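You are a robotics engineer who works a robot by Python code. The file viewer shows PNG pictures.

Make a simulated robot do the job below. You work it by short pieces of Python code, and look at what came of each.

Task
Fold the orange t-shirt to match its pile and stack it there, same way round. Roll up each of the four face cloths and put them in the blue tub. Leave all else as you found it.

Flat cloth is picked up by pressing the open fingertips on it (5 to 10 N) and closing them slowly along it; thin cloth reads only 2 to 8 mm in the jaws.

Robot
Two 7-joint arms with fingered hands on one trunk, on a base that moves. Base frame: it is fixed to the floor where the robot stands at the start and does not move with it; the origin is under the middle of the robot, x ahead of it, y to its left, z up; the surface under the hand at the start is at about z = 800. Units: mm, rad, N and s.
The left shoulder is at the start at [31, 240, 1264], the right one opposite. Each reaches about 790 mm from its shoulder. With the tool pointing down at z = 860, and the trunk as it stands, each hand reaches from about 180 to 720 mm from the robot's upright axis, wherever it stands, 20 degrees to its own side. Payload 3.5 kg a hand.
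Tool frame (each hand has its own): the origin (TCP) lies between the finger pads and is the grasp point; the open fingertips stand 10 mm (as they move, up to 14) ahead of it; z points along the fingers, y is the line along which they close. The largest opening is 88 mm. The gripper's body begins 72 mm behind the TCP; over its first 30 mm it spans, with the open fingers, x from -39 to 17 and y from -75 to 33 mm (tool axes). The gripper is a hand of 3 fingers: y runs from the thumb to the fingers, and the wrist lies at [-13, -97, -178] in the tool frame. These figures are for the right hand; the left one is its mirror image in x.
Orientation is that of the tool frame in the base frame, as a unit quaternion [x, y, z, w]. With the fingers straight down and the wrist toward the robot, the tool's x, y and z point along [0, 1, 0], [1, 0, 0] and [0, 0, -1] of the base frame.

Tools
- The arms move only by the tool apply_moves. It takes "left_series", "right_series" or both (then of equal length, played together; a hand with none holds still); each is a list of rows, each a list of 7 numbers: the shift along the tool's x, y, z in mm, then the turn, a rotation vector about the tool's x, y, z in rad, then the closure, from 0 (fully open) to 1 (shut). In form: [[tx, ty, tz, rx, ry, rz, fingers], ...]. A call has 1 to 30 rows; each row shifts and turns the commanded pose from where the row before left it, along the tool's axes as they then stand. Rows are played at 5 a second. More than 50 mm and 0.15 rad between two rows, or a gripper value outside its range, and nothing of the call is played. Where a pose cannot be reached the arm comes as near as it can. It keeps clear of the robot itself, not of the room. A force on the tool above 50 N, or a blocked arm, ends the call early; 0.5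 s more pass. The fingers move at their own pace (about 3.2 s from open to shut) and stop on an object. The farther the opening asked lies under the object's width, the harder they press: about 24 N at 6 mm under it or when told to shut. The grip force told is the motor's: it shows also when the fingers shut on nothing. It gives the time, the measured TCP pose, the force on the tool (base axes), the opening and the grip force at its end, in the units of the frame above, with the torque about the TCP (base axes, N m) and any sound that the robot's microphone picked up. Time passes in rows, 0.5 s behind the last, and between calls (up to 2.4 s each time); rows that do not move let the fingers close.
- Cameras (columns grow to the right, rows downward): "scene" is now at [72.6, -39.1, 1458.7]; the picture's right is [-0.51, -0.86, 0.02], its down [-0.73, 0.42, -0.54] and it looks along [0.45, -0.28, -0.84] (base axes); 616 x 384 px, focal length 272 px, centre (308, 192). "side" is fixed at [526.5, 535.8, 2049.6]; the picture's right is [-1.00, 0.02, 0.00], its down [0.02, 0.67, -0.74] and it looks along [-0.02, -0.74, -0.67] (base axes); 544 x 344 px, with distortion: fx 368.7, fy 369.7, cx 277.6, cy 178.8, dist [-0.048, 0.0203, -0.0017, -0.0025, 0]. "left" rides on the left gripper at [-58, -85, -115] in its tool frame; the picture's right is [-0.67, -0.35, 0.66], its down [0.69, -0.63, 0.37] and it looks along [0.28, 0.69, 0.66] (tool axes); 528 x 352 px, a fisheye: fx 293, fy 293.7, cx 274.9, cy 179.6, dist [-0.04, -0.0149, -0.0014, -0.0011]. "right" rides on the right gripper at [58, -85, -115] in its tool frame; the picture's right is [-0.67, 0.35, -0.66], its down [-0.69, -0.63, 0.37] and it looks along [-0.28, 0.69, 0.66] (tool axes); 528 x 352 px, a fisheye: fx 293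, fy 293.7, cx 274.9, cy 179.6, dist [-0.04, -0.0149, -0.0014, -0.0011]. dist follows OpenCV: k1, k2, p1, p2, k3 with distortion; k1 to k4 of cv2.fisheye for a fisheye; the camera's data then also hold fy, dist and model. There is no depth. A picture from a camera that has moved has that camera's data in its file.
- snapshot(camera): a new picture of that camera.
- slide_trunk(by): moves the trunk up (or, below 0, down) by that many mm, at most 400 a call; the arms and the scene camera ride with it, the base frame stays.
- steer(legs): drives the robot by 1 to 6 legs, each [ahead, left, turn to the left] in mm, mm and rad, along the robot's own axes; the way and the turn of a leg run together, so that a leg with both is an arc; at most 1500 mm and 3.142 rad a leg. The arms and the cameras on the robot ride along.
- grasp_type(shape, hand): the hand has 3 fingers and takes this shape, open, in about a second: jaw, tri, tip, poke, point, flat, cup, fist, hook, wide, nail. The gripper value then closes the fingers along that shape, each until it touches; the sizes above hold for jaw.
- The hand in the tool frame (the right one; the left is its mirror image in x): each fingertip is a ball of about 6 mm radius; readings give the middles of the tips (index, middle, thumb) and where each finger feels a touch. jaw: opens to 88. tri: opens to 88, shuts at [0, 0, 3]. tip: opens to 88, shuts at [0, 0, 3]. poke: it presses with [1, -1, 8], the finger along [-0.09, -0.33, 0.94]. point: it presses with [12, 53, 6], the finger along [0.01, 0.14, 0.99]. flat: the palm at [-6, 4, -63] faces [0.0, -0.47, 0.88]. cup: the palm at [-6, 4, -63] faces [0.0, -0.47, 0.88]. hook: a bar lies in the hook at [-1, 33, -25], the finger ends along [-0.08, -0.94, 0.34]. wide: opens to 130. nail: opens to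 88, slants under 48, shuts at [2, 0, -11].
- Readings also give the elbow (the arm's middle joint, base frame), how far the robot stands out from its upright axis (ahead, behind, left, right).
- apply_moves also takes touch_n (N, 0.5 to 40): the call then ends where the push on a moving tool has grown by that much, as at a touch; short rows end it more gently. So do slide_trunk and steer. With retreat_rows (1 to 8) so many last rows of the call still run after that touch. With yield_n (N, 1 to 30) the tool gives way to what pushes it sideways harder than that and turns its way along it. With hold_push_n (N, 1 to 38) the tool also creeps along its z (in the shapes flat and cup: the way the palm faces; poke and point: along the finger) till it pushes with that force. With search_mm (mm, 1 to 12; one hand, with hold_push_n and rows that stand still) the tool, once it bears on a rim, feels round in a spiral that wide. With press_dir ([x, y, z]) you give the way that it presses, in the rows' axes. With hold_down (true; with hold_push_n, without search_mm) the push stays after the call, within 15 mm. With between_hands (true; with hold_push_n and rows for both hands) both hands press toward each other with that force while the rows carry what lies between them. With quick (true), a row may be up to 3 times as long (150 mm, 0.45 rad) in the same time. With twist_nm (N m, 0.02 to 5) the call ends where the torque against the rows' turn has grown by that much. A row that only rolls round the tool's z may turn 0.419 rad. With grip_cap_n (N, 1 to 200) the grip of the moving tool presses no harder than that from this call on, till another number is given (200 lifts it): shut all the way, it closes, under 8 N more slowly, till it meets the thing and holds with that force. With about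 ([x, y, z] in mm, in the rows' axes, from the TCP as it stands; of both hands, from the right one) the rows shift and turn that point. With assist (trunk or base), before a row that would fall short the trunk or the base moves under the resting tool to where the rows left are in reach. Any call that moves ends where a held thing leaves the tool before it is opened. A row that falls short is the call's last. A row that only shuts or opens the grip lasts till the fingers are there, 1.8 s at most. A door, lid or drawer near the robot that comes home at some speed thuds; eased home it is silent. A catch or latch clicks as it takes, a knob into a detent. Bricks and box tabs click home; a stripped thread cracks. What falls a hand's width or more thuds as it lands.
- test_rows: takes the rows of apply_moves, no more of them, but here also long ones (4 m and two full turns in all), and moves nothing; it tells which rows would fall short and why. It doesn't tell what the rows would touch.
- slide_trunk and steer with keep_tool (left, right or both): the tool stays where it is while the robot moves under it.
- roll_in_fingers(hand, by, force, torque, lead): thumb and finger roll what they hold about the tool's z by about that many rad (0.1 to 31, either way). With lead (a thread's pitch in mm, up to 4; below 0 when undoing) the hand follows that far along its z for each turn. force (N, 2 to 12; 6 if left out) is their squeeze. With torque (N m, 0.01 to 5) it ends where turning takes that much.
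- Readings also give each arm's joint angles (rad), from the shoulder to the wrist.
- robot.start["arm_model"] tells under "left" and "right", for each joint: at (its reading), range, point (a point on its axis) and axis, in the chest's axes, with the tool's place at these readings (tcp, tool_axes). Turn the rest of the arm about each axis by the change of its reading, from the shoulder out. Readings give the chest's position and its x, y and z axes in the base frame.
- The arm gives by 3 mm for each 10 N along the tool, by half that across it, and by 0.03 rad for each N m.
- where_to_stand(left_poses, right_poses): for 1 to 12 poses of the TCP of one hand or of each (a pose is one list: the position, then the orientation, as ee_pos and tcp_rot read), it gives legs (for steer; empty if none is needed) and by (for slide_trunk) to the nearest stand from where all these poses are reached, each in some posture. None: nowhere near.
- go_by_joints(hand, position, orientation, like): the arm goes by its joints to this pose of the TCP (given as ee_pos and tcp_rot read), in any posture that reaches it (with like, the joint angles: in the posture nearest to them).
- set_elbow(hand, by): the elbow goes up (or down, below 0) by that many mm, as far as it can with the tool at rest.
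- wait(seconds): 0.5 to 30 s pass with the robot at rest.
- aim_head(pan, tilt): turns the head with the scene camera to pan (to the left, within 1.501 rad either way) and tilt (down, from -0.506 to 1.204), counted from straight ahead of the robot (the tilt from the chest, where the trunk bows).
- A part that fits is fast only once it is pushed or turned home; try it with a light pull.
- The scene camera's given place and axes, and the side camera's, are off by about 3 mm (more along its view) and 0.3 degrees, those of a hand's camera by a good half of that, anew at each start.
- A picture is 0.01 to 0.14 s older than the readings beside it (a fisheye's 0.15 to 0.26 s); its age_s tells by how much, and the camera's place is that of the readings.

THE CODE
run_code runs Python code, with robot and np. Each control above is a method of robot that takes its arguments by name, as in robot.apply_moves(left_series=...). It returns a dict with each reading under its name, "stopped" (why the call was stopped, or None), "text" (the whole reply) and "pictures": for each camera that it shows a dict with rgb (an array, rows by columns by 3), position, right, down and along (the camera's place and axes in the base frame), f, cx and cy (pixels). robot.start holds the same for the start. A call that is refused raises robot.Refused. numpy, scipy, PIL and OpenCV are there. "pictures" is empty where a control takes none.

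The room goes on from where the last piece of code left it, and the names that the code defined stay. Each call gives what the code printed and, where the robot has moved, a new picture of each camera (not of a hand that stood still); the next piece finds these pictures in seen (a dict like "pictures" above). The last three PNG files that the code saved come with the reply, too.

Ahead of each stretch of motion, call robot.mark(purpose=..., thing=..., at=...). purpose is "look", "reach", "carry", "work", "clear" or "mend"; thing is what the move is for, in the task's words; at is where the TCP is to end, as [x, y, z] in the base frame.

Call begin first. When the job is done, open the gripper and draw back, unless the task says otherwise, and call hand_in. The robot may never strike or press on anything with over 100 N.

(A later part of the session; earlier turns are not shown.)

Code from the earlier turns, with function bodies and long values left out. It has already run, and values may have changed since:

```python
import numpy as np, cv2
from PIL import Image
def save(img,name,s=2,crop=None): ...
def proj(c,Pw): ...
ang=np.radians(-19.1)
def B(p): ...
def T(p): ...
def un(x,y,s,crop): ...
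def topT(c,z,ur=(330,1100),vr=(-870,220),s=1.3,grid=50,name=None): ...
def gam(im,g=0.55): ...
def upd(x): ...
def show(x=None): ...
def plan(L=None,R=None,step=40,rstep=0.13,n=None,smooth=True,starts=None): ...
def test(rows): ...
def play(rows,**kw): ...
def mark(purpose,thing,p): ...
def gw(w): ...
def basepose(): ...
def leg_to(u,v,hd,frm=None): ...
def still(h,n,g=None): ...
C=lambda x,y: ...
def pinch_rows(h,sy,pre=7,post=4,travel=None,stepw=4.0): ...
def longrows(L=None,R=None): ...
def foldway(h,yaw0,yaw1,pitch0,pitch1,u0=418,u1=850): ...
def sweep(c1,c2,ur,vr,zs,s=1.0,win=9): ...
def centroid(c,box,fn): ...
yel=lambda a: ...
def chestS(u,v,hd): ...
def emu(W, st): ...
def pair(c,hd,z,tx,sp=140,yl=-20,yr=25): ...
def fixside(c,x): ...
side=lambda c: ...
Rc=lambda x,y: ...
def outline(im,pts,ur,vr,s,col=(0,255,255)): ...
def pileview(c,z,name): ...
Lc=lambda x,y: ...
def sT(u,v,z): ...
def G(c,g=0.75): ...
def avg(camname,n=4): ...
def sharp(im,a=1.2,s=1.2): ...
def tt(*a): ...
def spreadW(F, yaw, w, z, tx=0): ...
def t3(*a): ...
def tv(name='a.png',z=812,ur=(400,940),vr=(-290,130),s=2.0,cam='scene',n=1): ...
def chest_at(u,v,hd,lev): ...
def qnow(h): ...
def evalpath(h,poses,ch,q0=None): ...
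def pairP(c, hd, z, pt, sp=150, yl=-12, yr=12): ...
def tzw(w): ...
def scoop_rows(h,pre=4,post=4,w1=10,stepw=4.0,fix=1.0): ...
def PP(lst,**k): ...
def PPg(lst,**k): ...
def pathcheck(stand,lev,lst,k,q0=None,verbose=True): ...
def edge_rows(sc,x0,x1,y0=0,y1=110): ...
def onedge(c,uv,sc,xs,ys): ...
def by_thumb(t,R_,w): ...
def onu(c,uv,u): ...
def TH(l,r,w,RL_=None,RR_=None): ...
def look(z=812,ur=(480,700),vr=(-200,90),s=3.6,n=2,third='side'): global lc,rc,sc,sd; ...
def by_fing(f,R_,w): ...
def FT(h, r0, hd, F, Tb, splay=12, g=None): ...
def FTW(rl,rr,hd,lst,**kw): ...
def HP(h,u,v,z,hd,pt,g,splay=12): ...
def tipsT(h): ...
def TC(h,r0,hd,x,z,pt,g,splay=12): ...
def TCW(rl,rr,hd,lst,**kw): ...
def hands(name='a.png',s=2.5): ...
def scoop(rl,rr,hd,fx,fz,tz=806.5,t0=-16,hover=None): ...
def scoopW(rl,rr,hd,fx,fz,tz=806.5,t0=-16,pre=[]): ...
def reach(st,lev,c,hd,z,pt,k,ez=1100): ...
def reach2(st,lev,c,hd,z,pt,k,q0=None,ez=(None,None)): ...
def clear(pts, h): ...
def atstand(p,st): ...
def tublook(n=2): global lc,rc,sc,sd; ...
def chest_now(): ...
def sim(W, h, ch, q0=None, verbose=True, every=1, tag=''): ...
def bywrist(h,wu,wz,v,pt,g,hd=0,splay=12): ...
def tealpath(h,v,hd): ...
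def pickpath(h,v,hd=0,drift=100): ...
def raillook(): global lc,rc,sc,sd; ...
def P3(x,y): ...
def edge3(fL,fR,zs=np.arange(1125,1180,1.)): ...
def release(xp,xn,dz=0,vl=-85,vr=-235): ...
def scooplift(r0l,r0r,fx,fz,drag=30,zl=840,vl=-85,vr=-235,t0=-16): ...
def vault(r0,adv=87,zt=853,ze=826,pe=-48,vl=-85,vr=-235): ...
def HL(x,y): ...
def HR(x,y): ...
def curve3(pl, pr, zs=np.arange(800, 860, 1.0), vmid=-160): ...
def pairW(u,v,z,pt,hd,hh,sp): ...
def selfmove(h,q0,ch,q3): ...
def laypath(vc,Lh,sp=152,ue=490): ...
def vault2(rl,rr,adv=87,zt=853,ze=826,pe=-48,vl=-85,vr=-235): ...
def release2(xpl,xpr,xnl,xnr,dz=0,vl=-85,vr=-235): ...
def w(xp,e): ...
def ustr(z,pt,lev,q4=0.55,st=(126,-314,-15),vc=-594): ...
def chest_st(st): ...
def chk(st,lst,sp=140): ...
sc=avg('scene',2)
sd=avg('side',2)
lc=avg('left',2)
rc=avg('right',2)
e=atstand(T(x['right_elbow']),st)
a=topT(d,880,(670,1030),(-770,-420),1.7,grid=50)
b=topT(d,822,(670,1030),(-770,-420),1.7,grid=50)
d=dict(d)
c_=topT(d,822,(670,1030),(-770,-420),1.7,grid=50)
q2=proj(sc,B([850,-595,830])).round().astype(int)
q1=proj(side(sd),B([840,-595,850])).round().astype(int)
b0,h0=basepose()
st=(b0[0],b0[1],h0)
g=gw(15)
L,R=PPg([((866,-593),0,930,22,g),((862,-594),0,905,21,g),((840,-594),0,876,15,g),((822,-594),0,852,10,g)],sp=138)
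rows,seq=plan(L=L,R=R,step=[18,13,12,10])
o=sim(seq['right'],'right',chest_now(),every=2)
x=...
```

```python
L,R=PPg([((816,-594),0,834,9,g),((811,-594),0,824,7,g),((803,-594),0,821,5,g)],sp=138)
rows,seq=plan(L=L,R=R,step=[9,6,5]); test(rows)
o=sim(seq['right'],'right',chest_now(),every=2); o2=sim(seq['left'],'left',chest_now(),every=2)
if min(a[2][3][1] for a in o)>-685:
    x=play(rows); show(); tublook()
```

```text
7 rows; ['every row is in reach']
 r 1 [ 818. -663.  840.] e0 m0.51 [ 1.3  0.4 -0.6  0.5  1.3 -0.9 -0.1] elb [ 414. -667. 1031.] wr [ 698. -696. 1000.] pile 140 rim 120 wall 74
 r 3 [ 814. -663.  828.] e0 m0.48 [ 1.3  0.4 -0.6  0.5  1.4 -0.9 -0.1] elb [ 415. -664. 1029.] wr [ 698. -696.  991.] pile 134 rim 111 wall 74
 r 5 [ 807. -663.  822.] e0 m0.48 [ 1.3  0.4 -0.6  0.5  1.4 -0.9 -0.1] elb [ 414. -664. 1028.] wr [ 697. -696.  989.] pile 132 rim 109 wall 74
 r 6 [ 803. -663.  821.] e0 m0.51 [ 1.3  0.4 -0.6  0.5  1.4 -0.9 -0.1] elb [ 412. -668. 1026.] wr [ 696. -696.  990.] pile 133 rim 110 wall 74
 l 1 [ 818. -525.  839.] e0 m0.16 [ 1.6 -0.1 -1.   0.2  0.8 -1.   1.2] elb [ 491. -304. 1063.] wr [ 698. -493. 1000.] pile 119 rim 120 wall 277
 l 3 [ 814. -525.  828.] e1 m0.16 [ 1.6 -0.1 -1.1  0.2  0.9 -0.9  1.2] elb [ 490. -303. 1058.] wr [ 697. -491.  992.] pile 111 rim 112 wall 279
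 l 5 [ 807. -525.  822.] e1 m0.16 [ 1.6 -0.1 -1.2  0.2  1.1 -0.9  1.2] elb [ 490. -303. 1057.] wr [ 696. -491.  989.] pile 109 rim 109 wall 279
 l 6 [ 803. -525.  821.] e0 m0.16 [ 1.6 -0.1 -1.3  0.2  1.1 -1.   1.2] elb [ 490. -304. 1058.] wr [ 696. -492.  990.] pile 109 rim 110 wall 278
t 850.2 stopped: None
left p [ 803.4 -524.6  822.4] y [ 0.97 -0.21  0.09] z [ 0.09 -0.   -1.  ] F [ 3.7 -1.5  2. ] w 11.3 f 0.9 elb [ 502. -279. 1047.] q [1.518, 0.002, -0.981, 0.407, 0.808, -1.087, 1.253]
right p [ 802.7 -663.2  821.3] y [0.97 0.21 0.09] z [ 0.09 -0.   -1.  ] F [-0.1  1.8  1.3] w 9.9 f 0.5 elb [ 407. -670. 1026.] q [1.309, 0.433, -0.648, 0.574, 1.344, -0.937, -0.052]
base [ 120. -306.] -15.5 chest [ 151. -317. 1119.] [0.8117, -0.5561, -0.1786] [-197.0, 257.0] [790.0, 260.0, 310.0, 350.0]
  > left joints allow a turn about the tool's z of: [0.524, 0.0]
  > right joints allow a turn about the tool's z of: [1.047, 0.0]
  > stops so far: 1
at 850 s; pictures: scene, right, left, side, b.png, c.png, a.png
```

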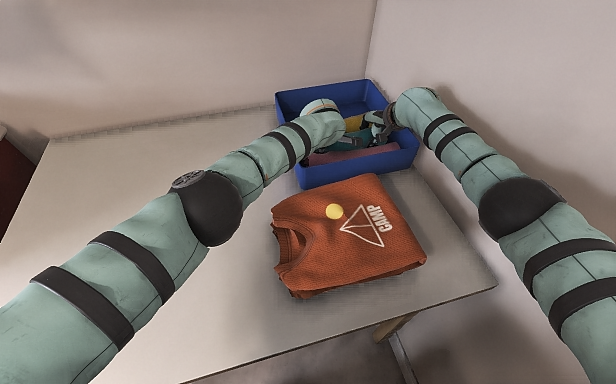

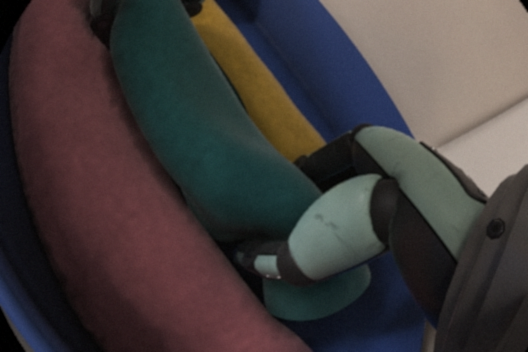

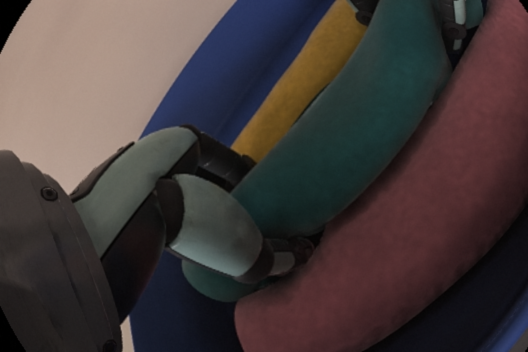

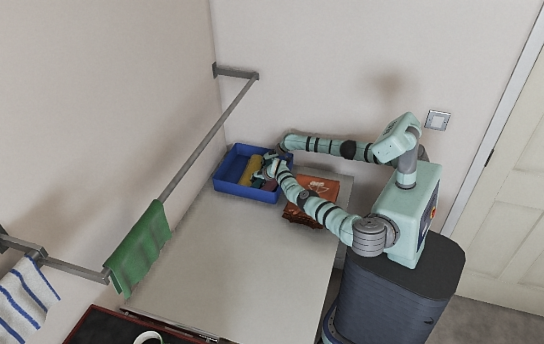

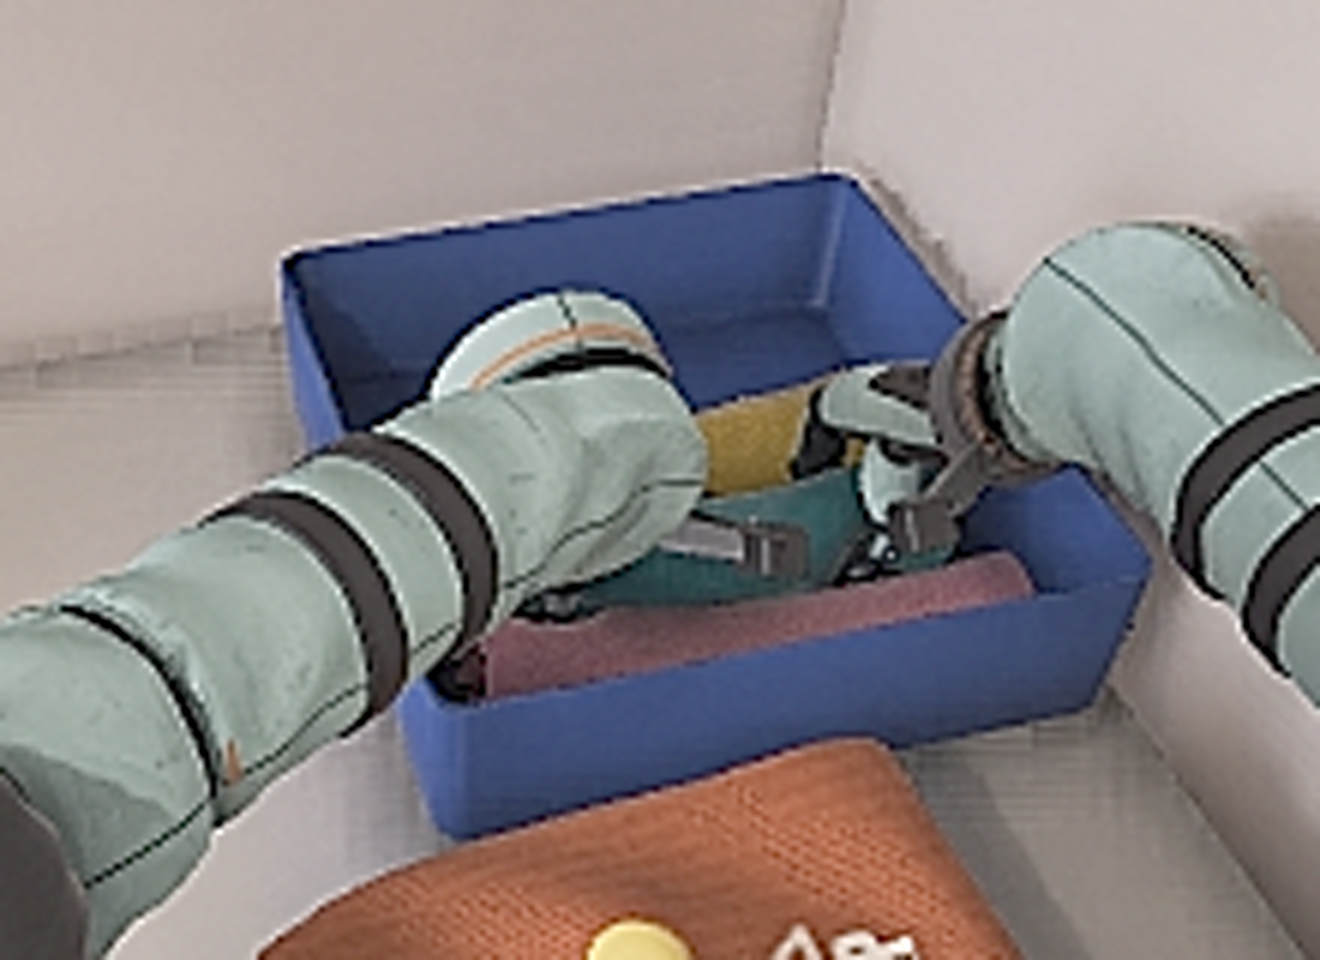

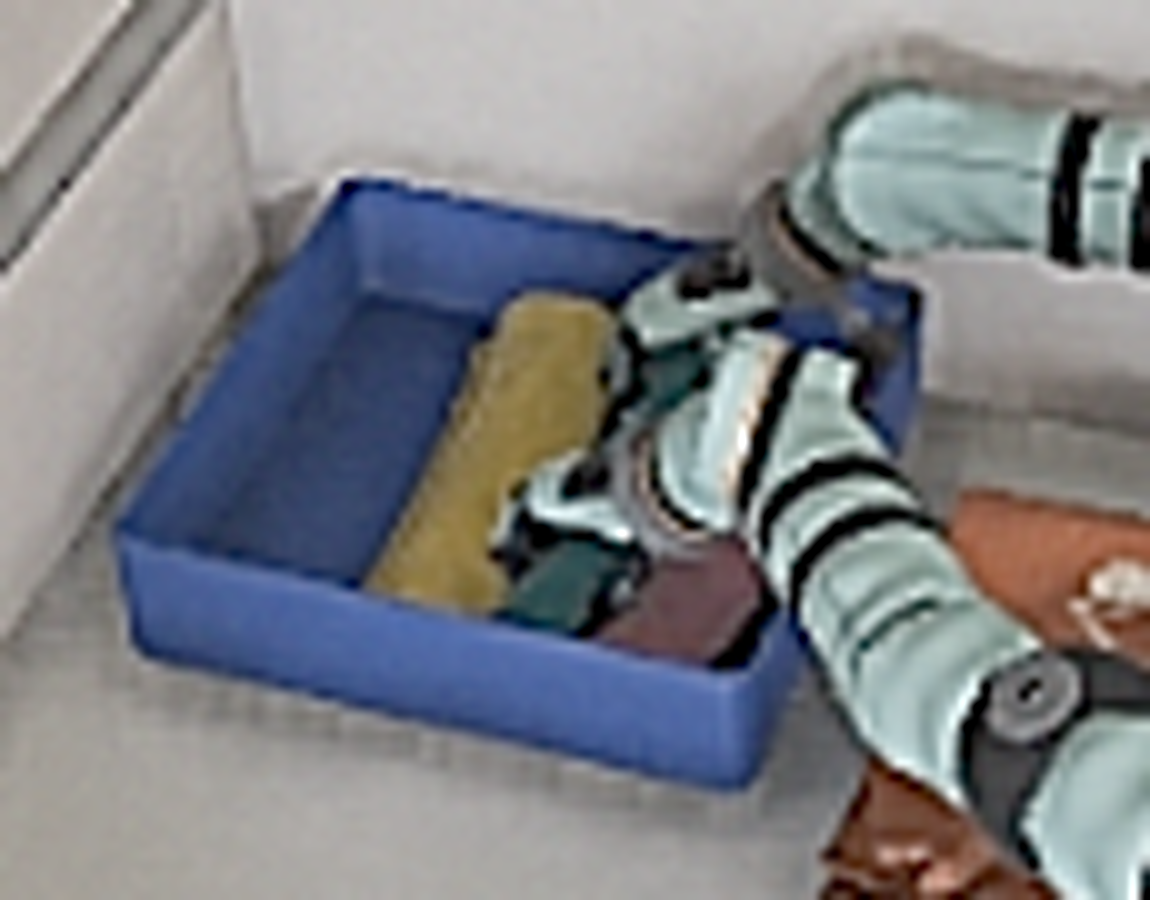

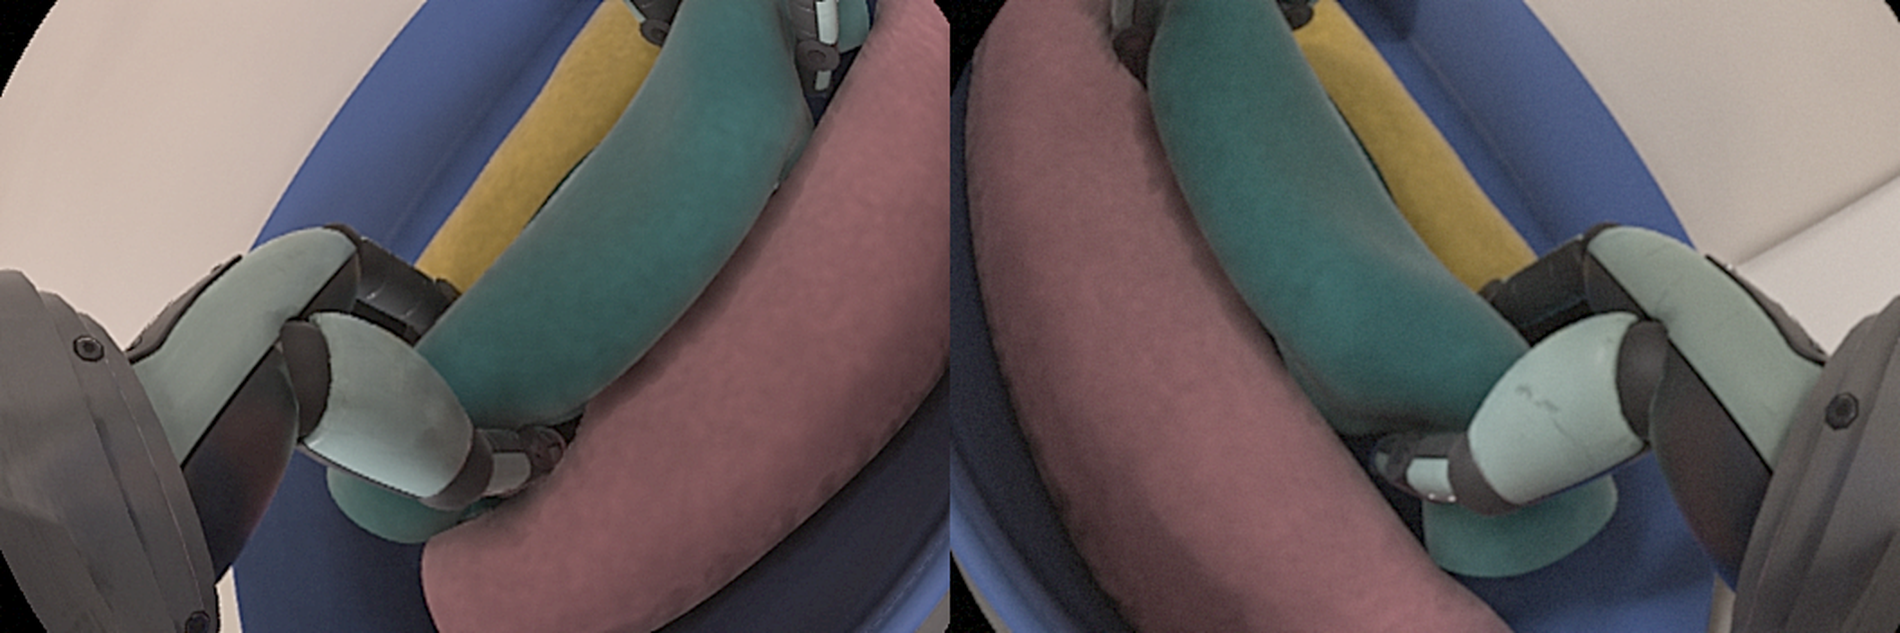

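```python
L,R=PPg([((804,-594),0,822.5,5,gw(38)),((805,-594),0,828,5,gw(66))],sp=138)
rows,seq=plan(L=L,R=R,n=[5,6]); 
for h in rows: rows[h]+=[[0,0,0,0,0,0,gw(66)]]
test(rows)
mark('clear','teal face cloth roll',(817,-525,935))
x=play(rows); show(); tublook()
```

```text
12 rows; ['every row is in reach']
t 854.3 stopped: None
left p [ 804.3 -525.9  826.8] y [ 0.97 -0.21  0.08] z [ 0.08 -0.   -1.  ] F [ 0.1 -1.9 -0.9] w 67.3 f 0.0 elb [ 500. -285. 1053.] q [1.539, -0.014, -0.963, 0.361, 0.826, -1.079, 1.22]
right p [ 804.5 -662.9  828.4] y [0.98 0.2  0.08] z [ 0.09 -0.   -1.  ] F [-1.3  1.5  0.2] w 67.9 f 0.1 elb [ 408. -670. 1030.] q [1.319, 0.436, -0.648, 0.579, 1.339, -0.953, -0.026]
base [ 120. -306.] -15.5 chest [ 152. -317. 1119.] [0.8116, -0.5561, -0.1789] [-197.0, 257.0] [810.0, 260.0, 310.0, 350.0]
  > left joints allow a turn about the tool's z of: [0.524, 0.0]
  > right joints allow a turn about the tool's z of: [1.047, 0.0]
  > stops so far: 1
at 854 s; pictures: scene, right, left, side, b.png, c.png, a.png
```

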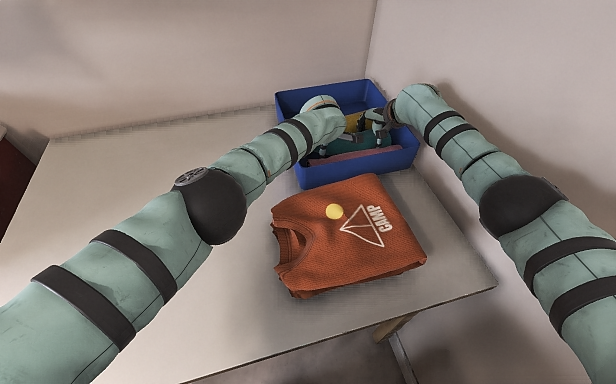

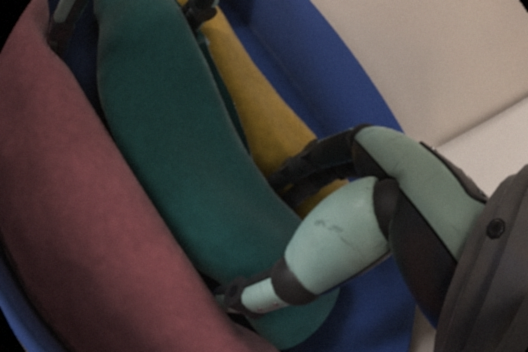

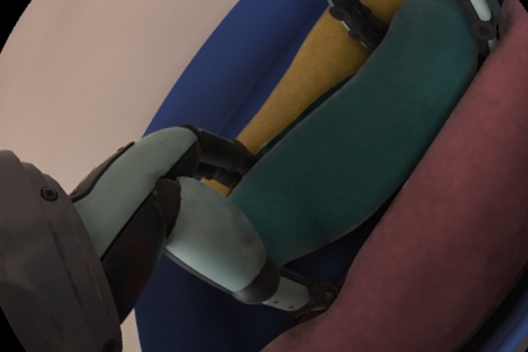

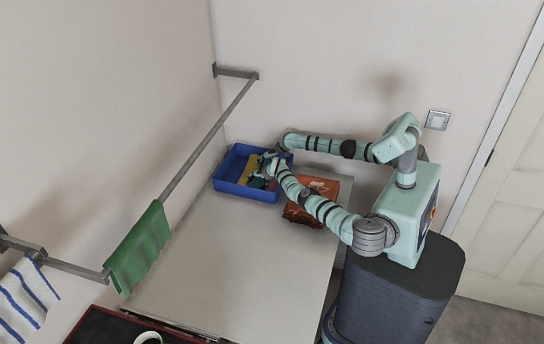

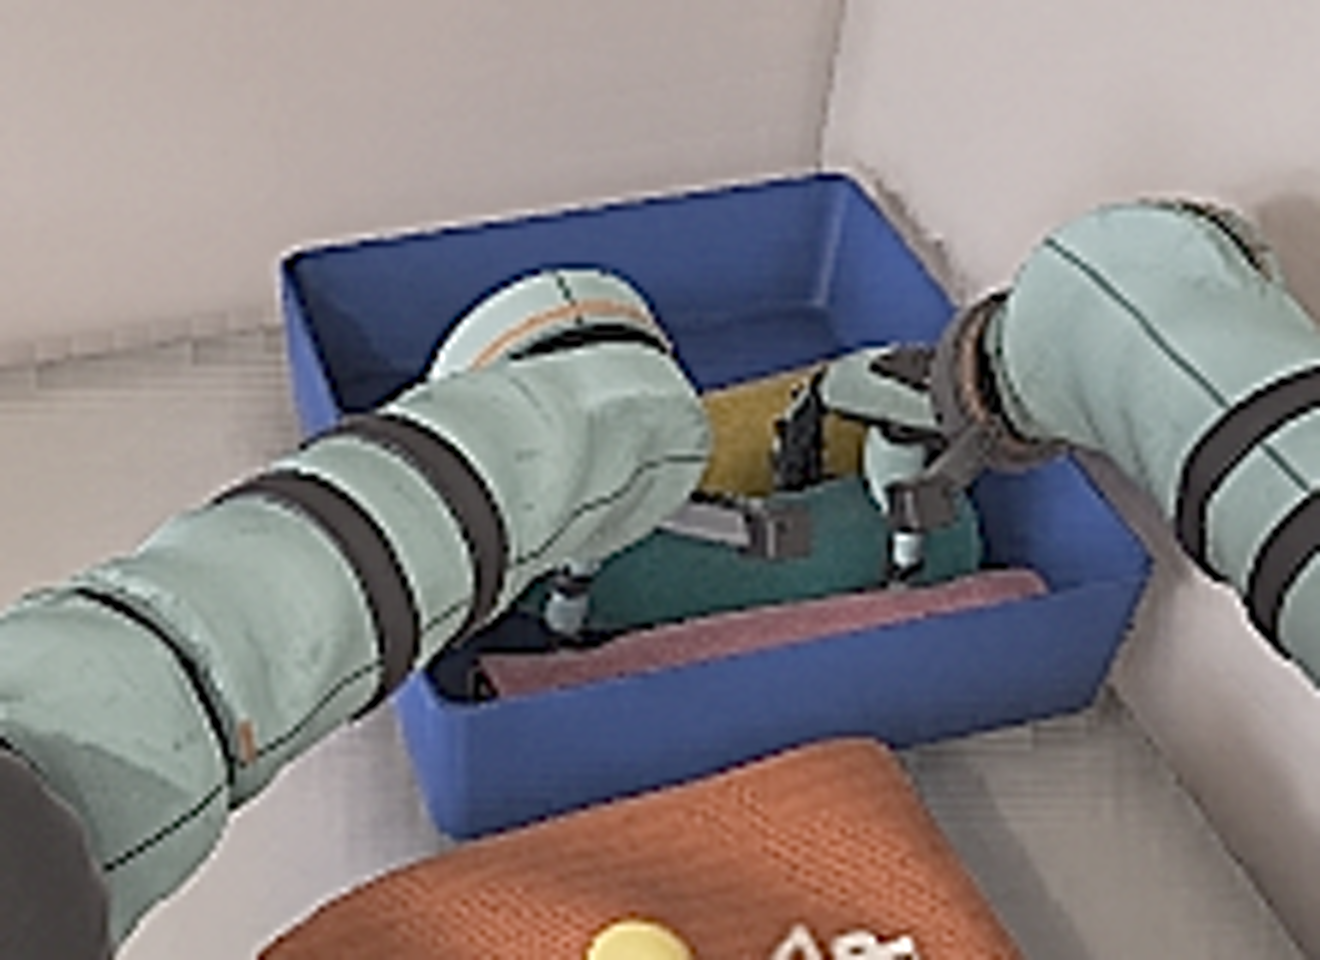

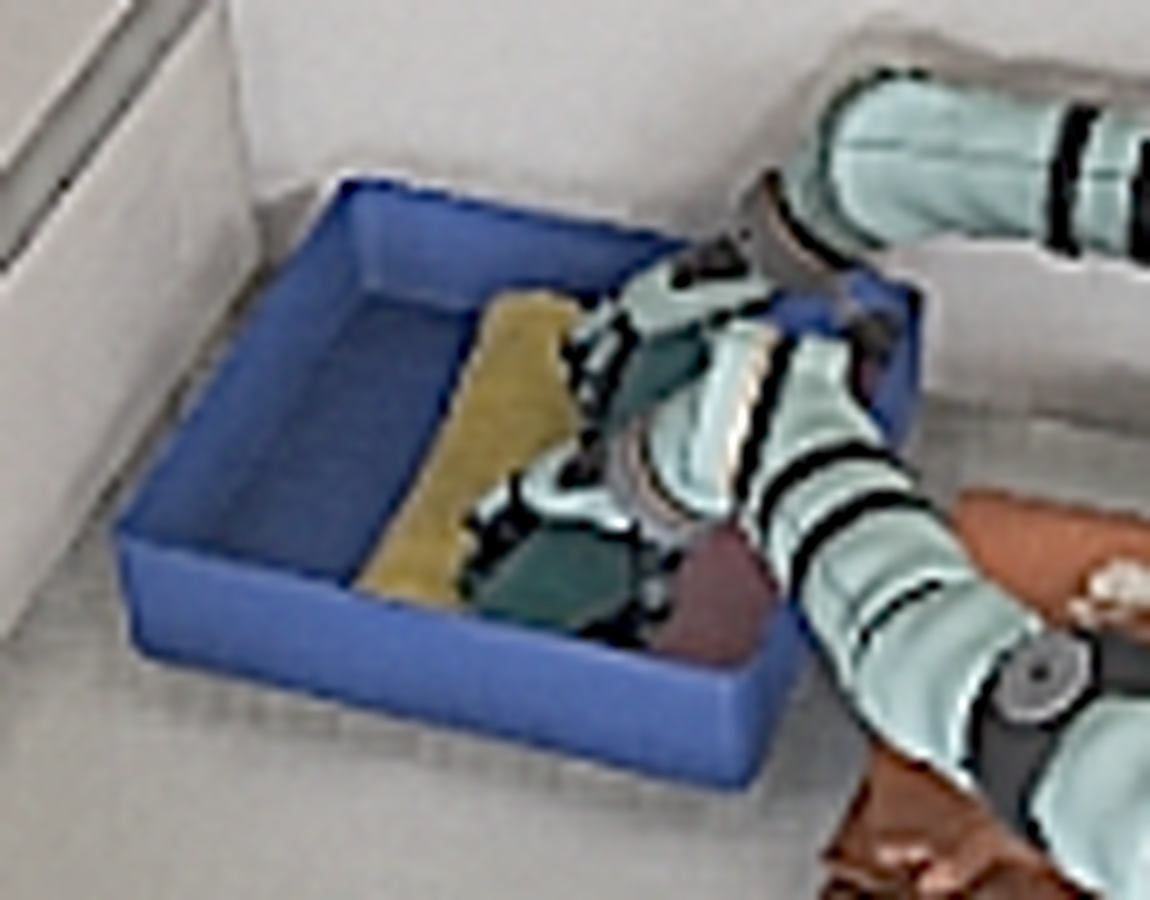

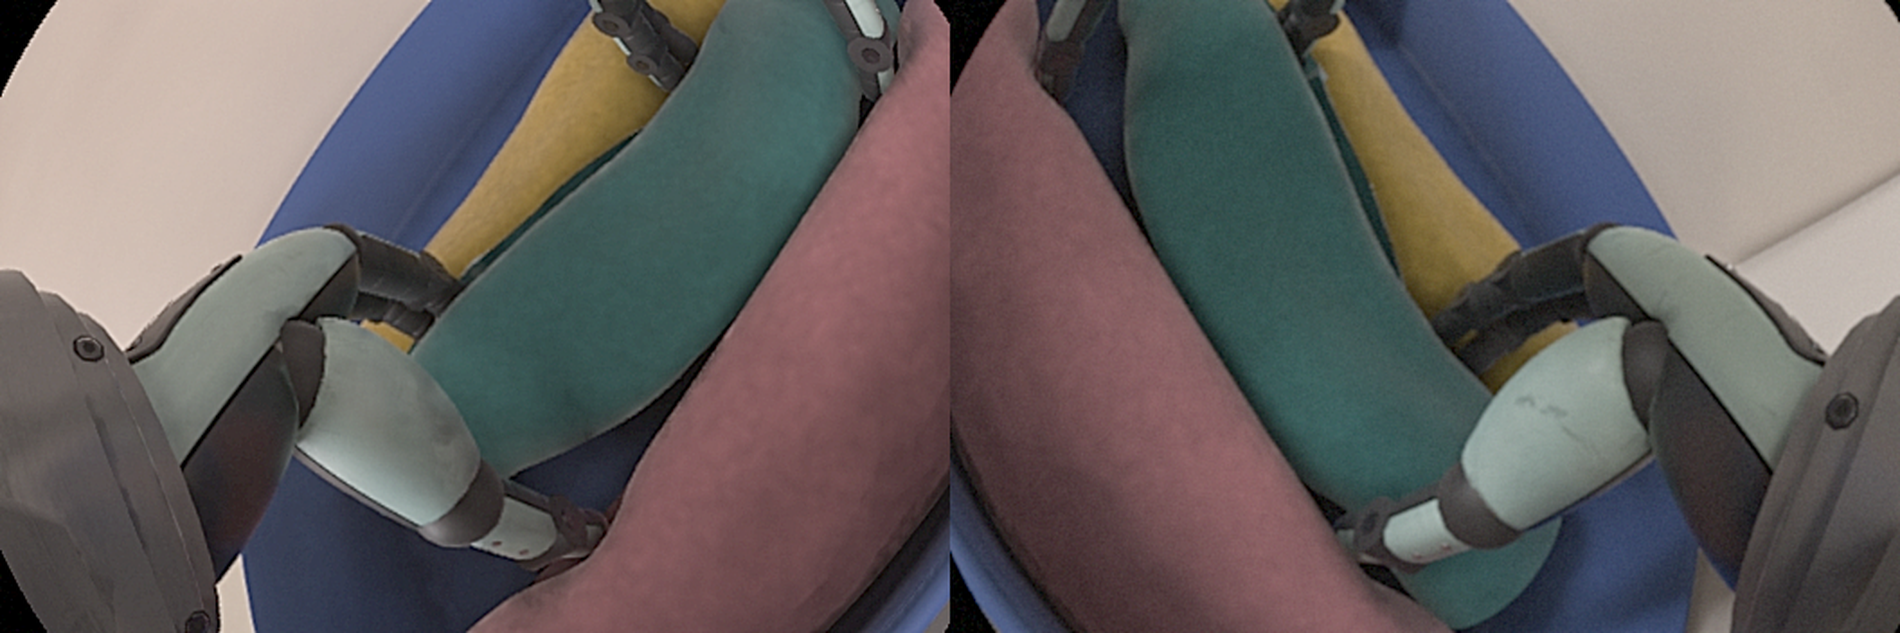

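```python
L,R=PPg([((806,-594),0,846,4.5,gw(66)),((808,-593),0,870,4,gw(66)),((822,-591),0,935,6,gw(66))],sp=138)
rows,seq=plan(L=L,R=R,step=[6,12,24]); test(rows)
o=sim(seq['right'],'right',chest_now(),every=2)
if min(a[2][3][1] for a in o)>-685:
    x=play(rows); show(); tublook()
```

```text
10 rows; ['every row is in reach']
 r 1 [ 805. -663.  835.] e0 m0.52 [ 1.3  0.4 -0.6  0.6  1.4 -1.  -0. ] elb [ 414. -668. 1033.] wr [ 699. -695. 1005.] pile 144 rim 125 wall 75
 r 3 [ 806. -663.  846.] e0 m0.53 [ 1.3  0.4 -0.6  0.6  1.4 -1.  -0. ] elb [ 415. -670. 1038.] wr [ 700. -696. 1016.] pile 152 rim 136 wall 74
 r 5 [ 807. -662.  860.] e0 m0.55 [ 1.4  0.5 -0.6  0.6  1.4 -1.   0. ] elb [ 416. -671. 1044.] wr [ 702. -695. 1031.] pile 162 rim 151 wall 75
 r 7 [ 811. -661.  886.] e0 m0.58 [ 1.4  0.5 -0.6  0.6  1.4 -1.1  0. ] elb [ 418. -675. 1054.] wr [ 704. -694. 1055.] pile 174 rim 175 wall 76
 r 9 [ 822. -660.  935.] e0 m0.53 [ 1.5  0.5 -0.6  0.6  1.4 -1.1  0.1] elb [ 426. -669. 1082.] wr [ 712. -693. 1102.] pile 197 rim 221 wall 77
t 857.4 stopped: None
left p [ 822.1 -520.6  935.4] y [ 0.97 -0.21  0.1 ] z [ 0.11  0.   -0.99] F [-0.4 -1.2 -1.3] w 67.6 f 0.0 elb [ 524. -265. 1093.] q [1.639, 0.108, -0.838, 0.555, 0.911, -1.347, 1.23]
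right p [ 822.  -660.8  935.3] y [0.97 0.21 0.1 ] z [ 0.1 -0.  -1. ] F [-2.1  2.2  0.3] w 68.1 f 0.0 elb [ 423. -668. 1083.] q [1.487, 0.468, -0.595, 0.572, 1.391, -1.155, 0.059]
base [ 120. -306.] -15.5 chest [ 152. -317. 1119.] [0.8116, -0.5561, -0.1792] [-197.0, 257.0] [820.0, 260.0, 310.0, 340.0]
  > left joints allow a turn about the tool's z of: [0.698, -0.175]
  > right joints allow a turn about the tool's z of: [1.047, -0.175]
  > stops so far: 1
at 857 s; pictures: scene, right, left, side, b.png, c.png, a.png
```

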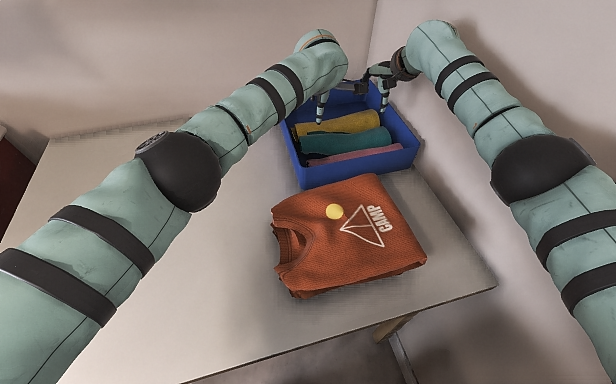

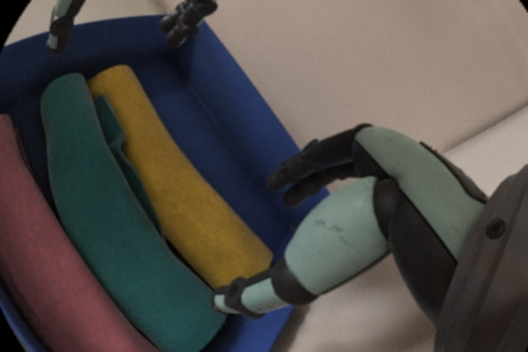

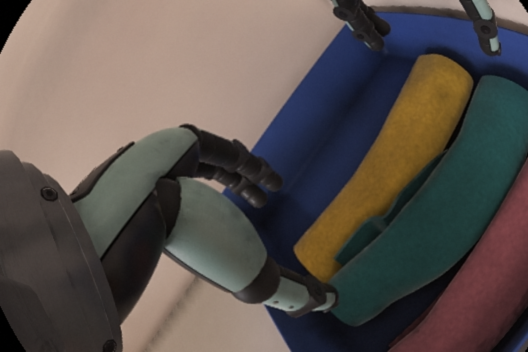

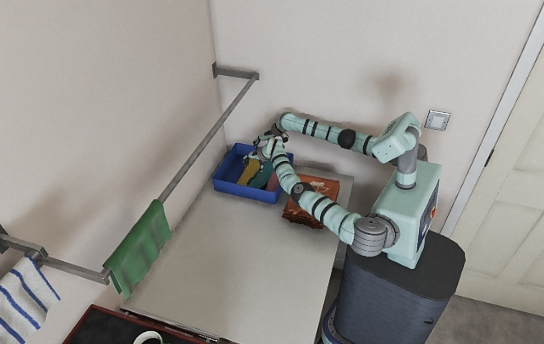

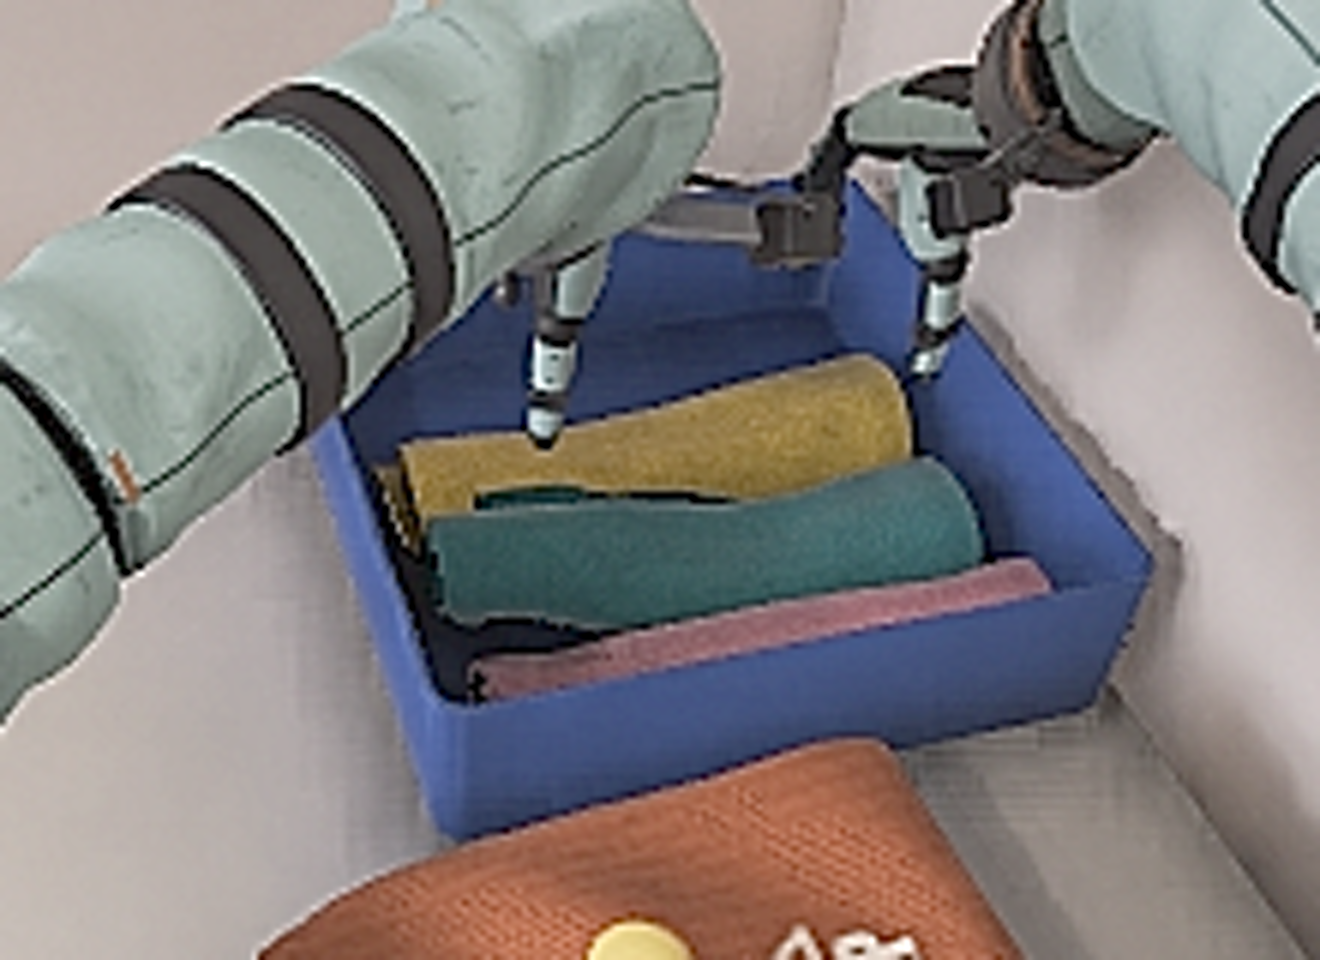

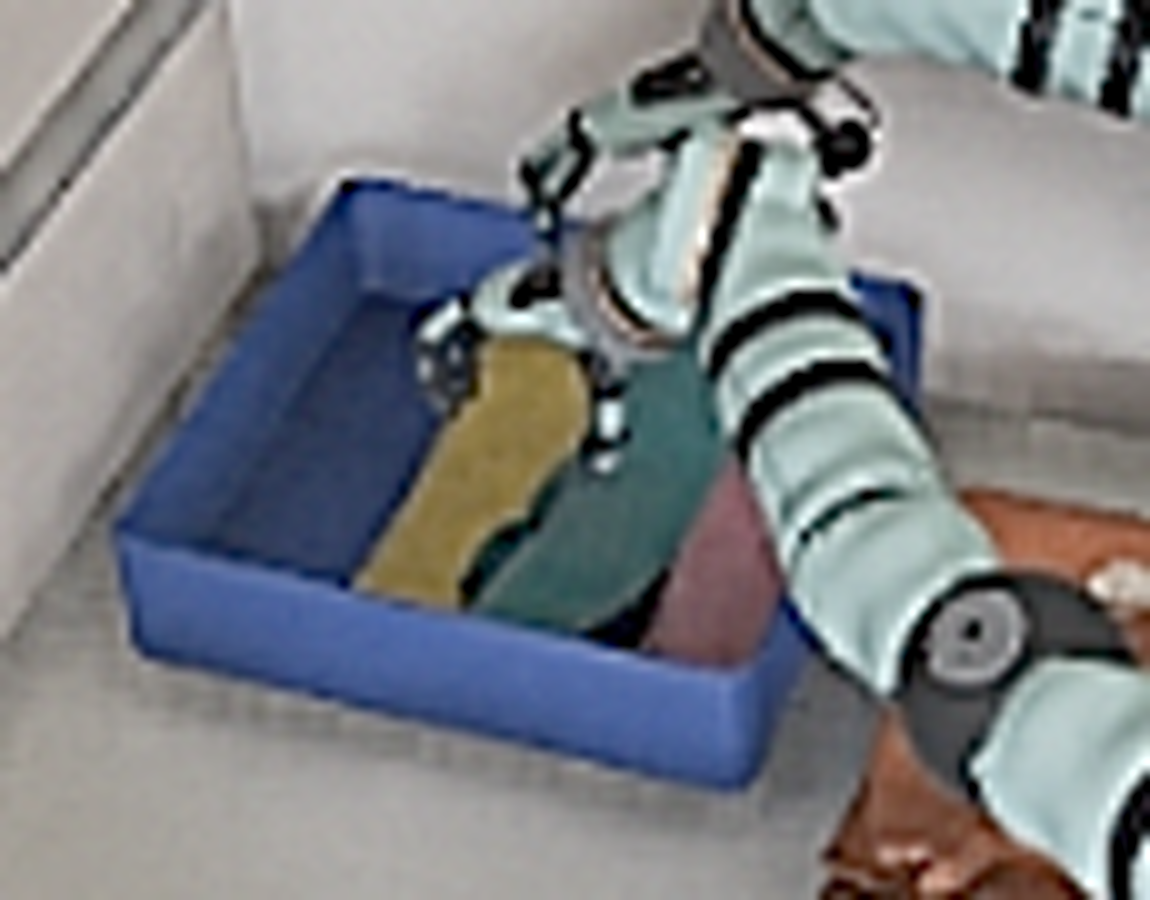

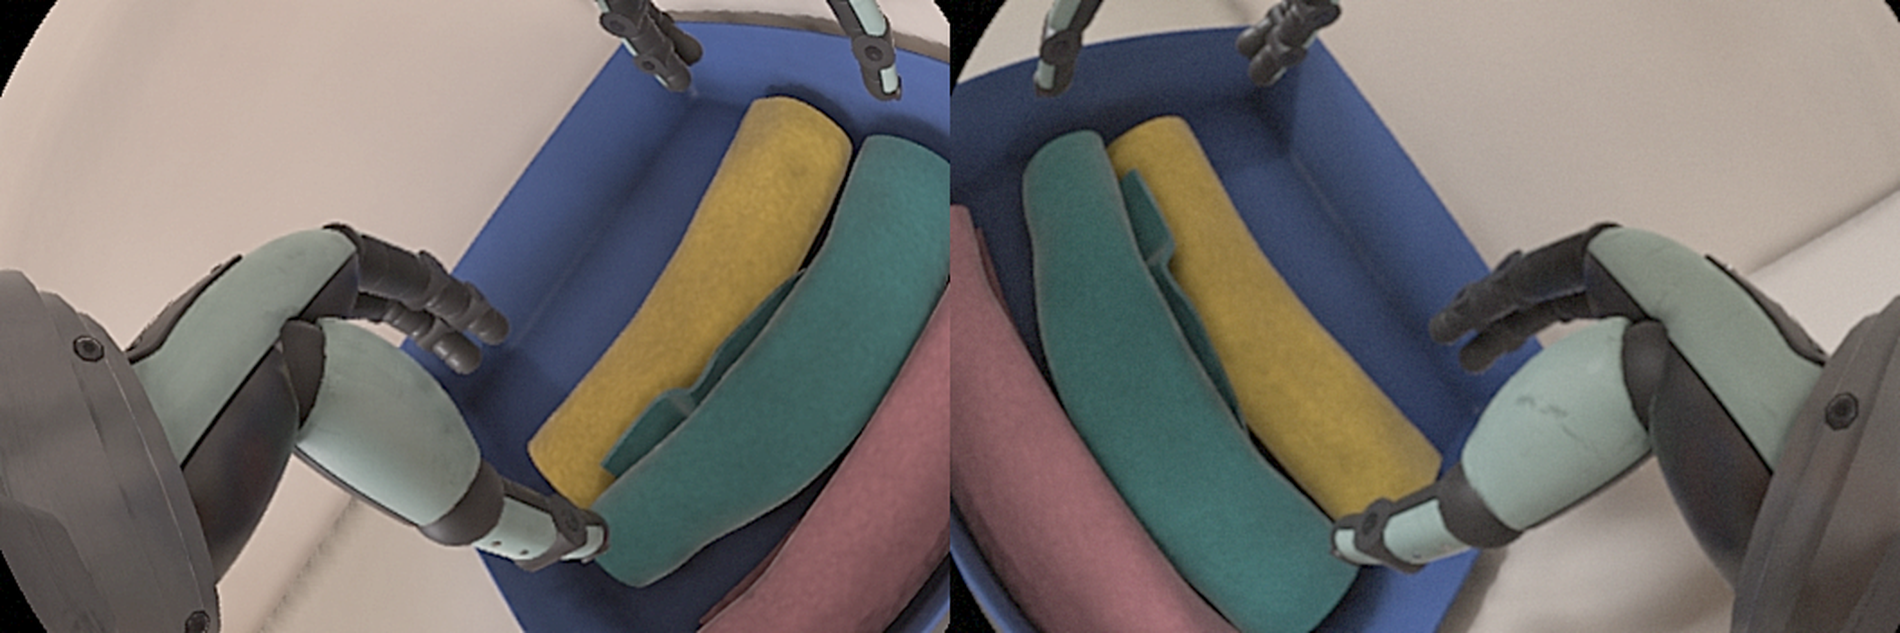

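```python
print(T([0,0,0]), np.degrees(-ang))
d=dict(lc); d['rgb']=gam(sharp(lc['rgb'],.6),0.7); a=topT(d,822,(670,1030),(-770,-420),1.7,grid=50)
d=dict(rc); d['rgb']=gam(sharp(rc['rgb'],.6),0.7); b=topT(d,822,(670,1030),(-770,-420),1.7,grid=50)
d=side(sd); d=dict(d); d['rgb']=gam(sharp(sd['rgb']),0.7); c_=topT(d,822,(670,1030),(-770,-420),1.7,grid=50)
Image.fromarray(np.hstack([a,b,c_]).astype(np.uint8)).save('a.png')
sd=avg('side',4); save(gam(sharp(sd['rgb']),0.8),'c.png',3,(0,0,544,344))
s0=robot.start['pictures']['scene']; save(gam(sharp(s0['rgb']),0.8),'b.png',2,(0,0,616,384))
```

```text
[0. 0. 0.] 19.1
at 857 s; pictures: a.png, c.png, b.png
```

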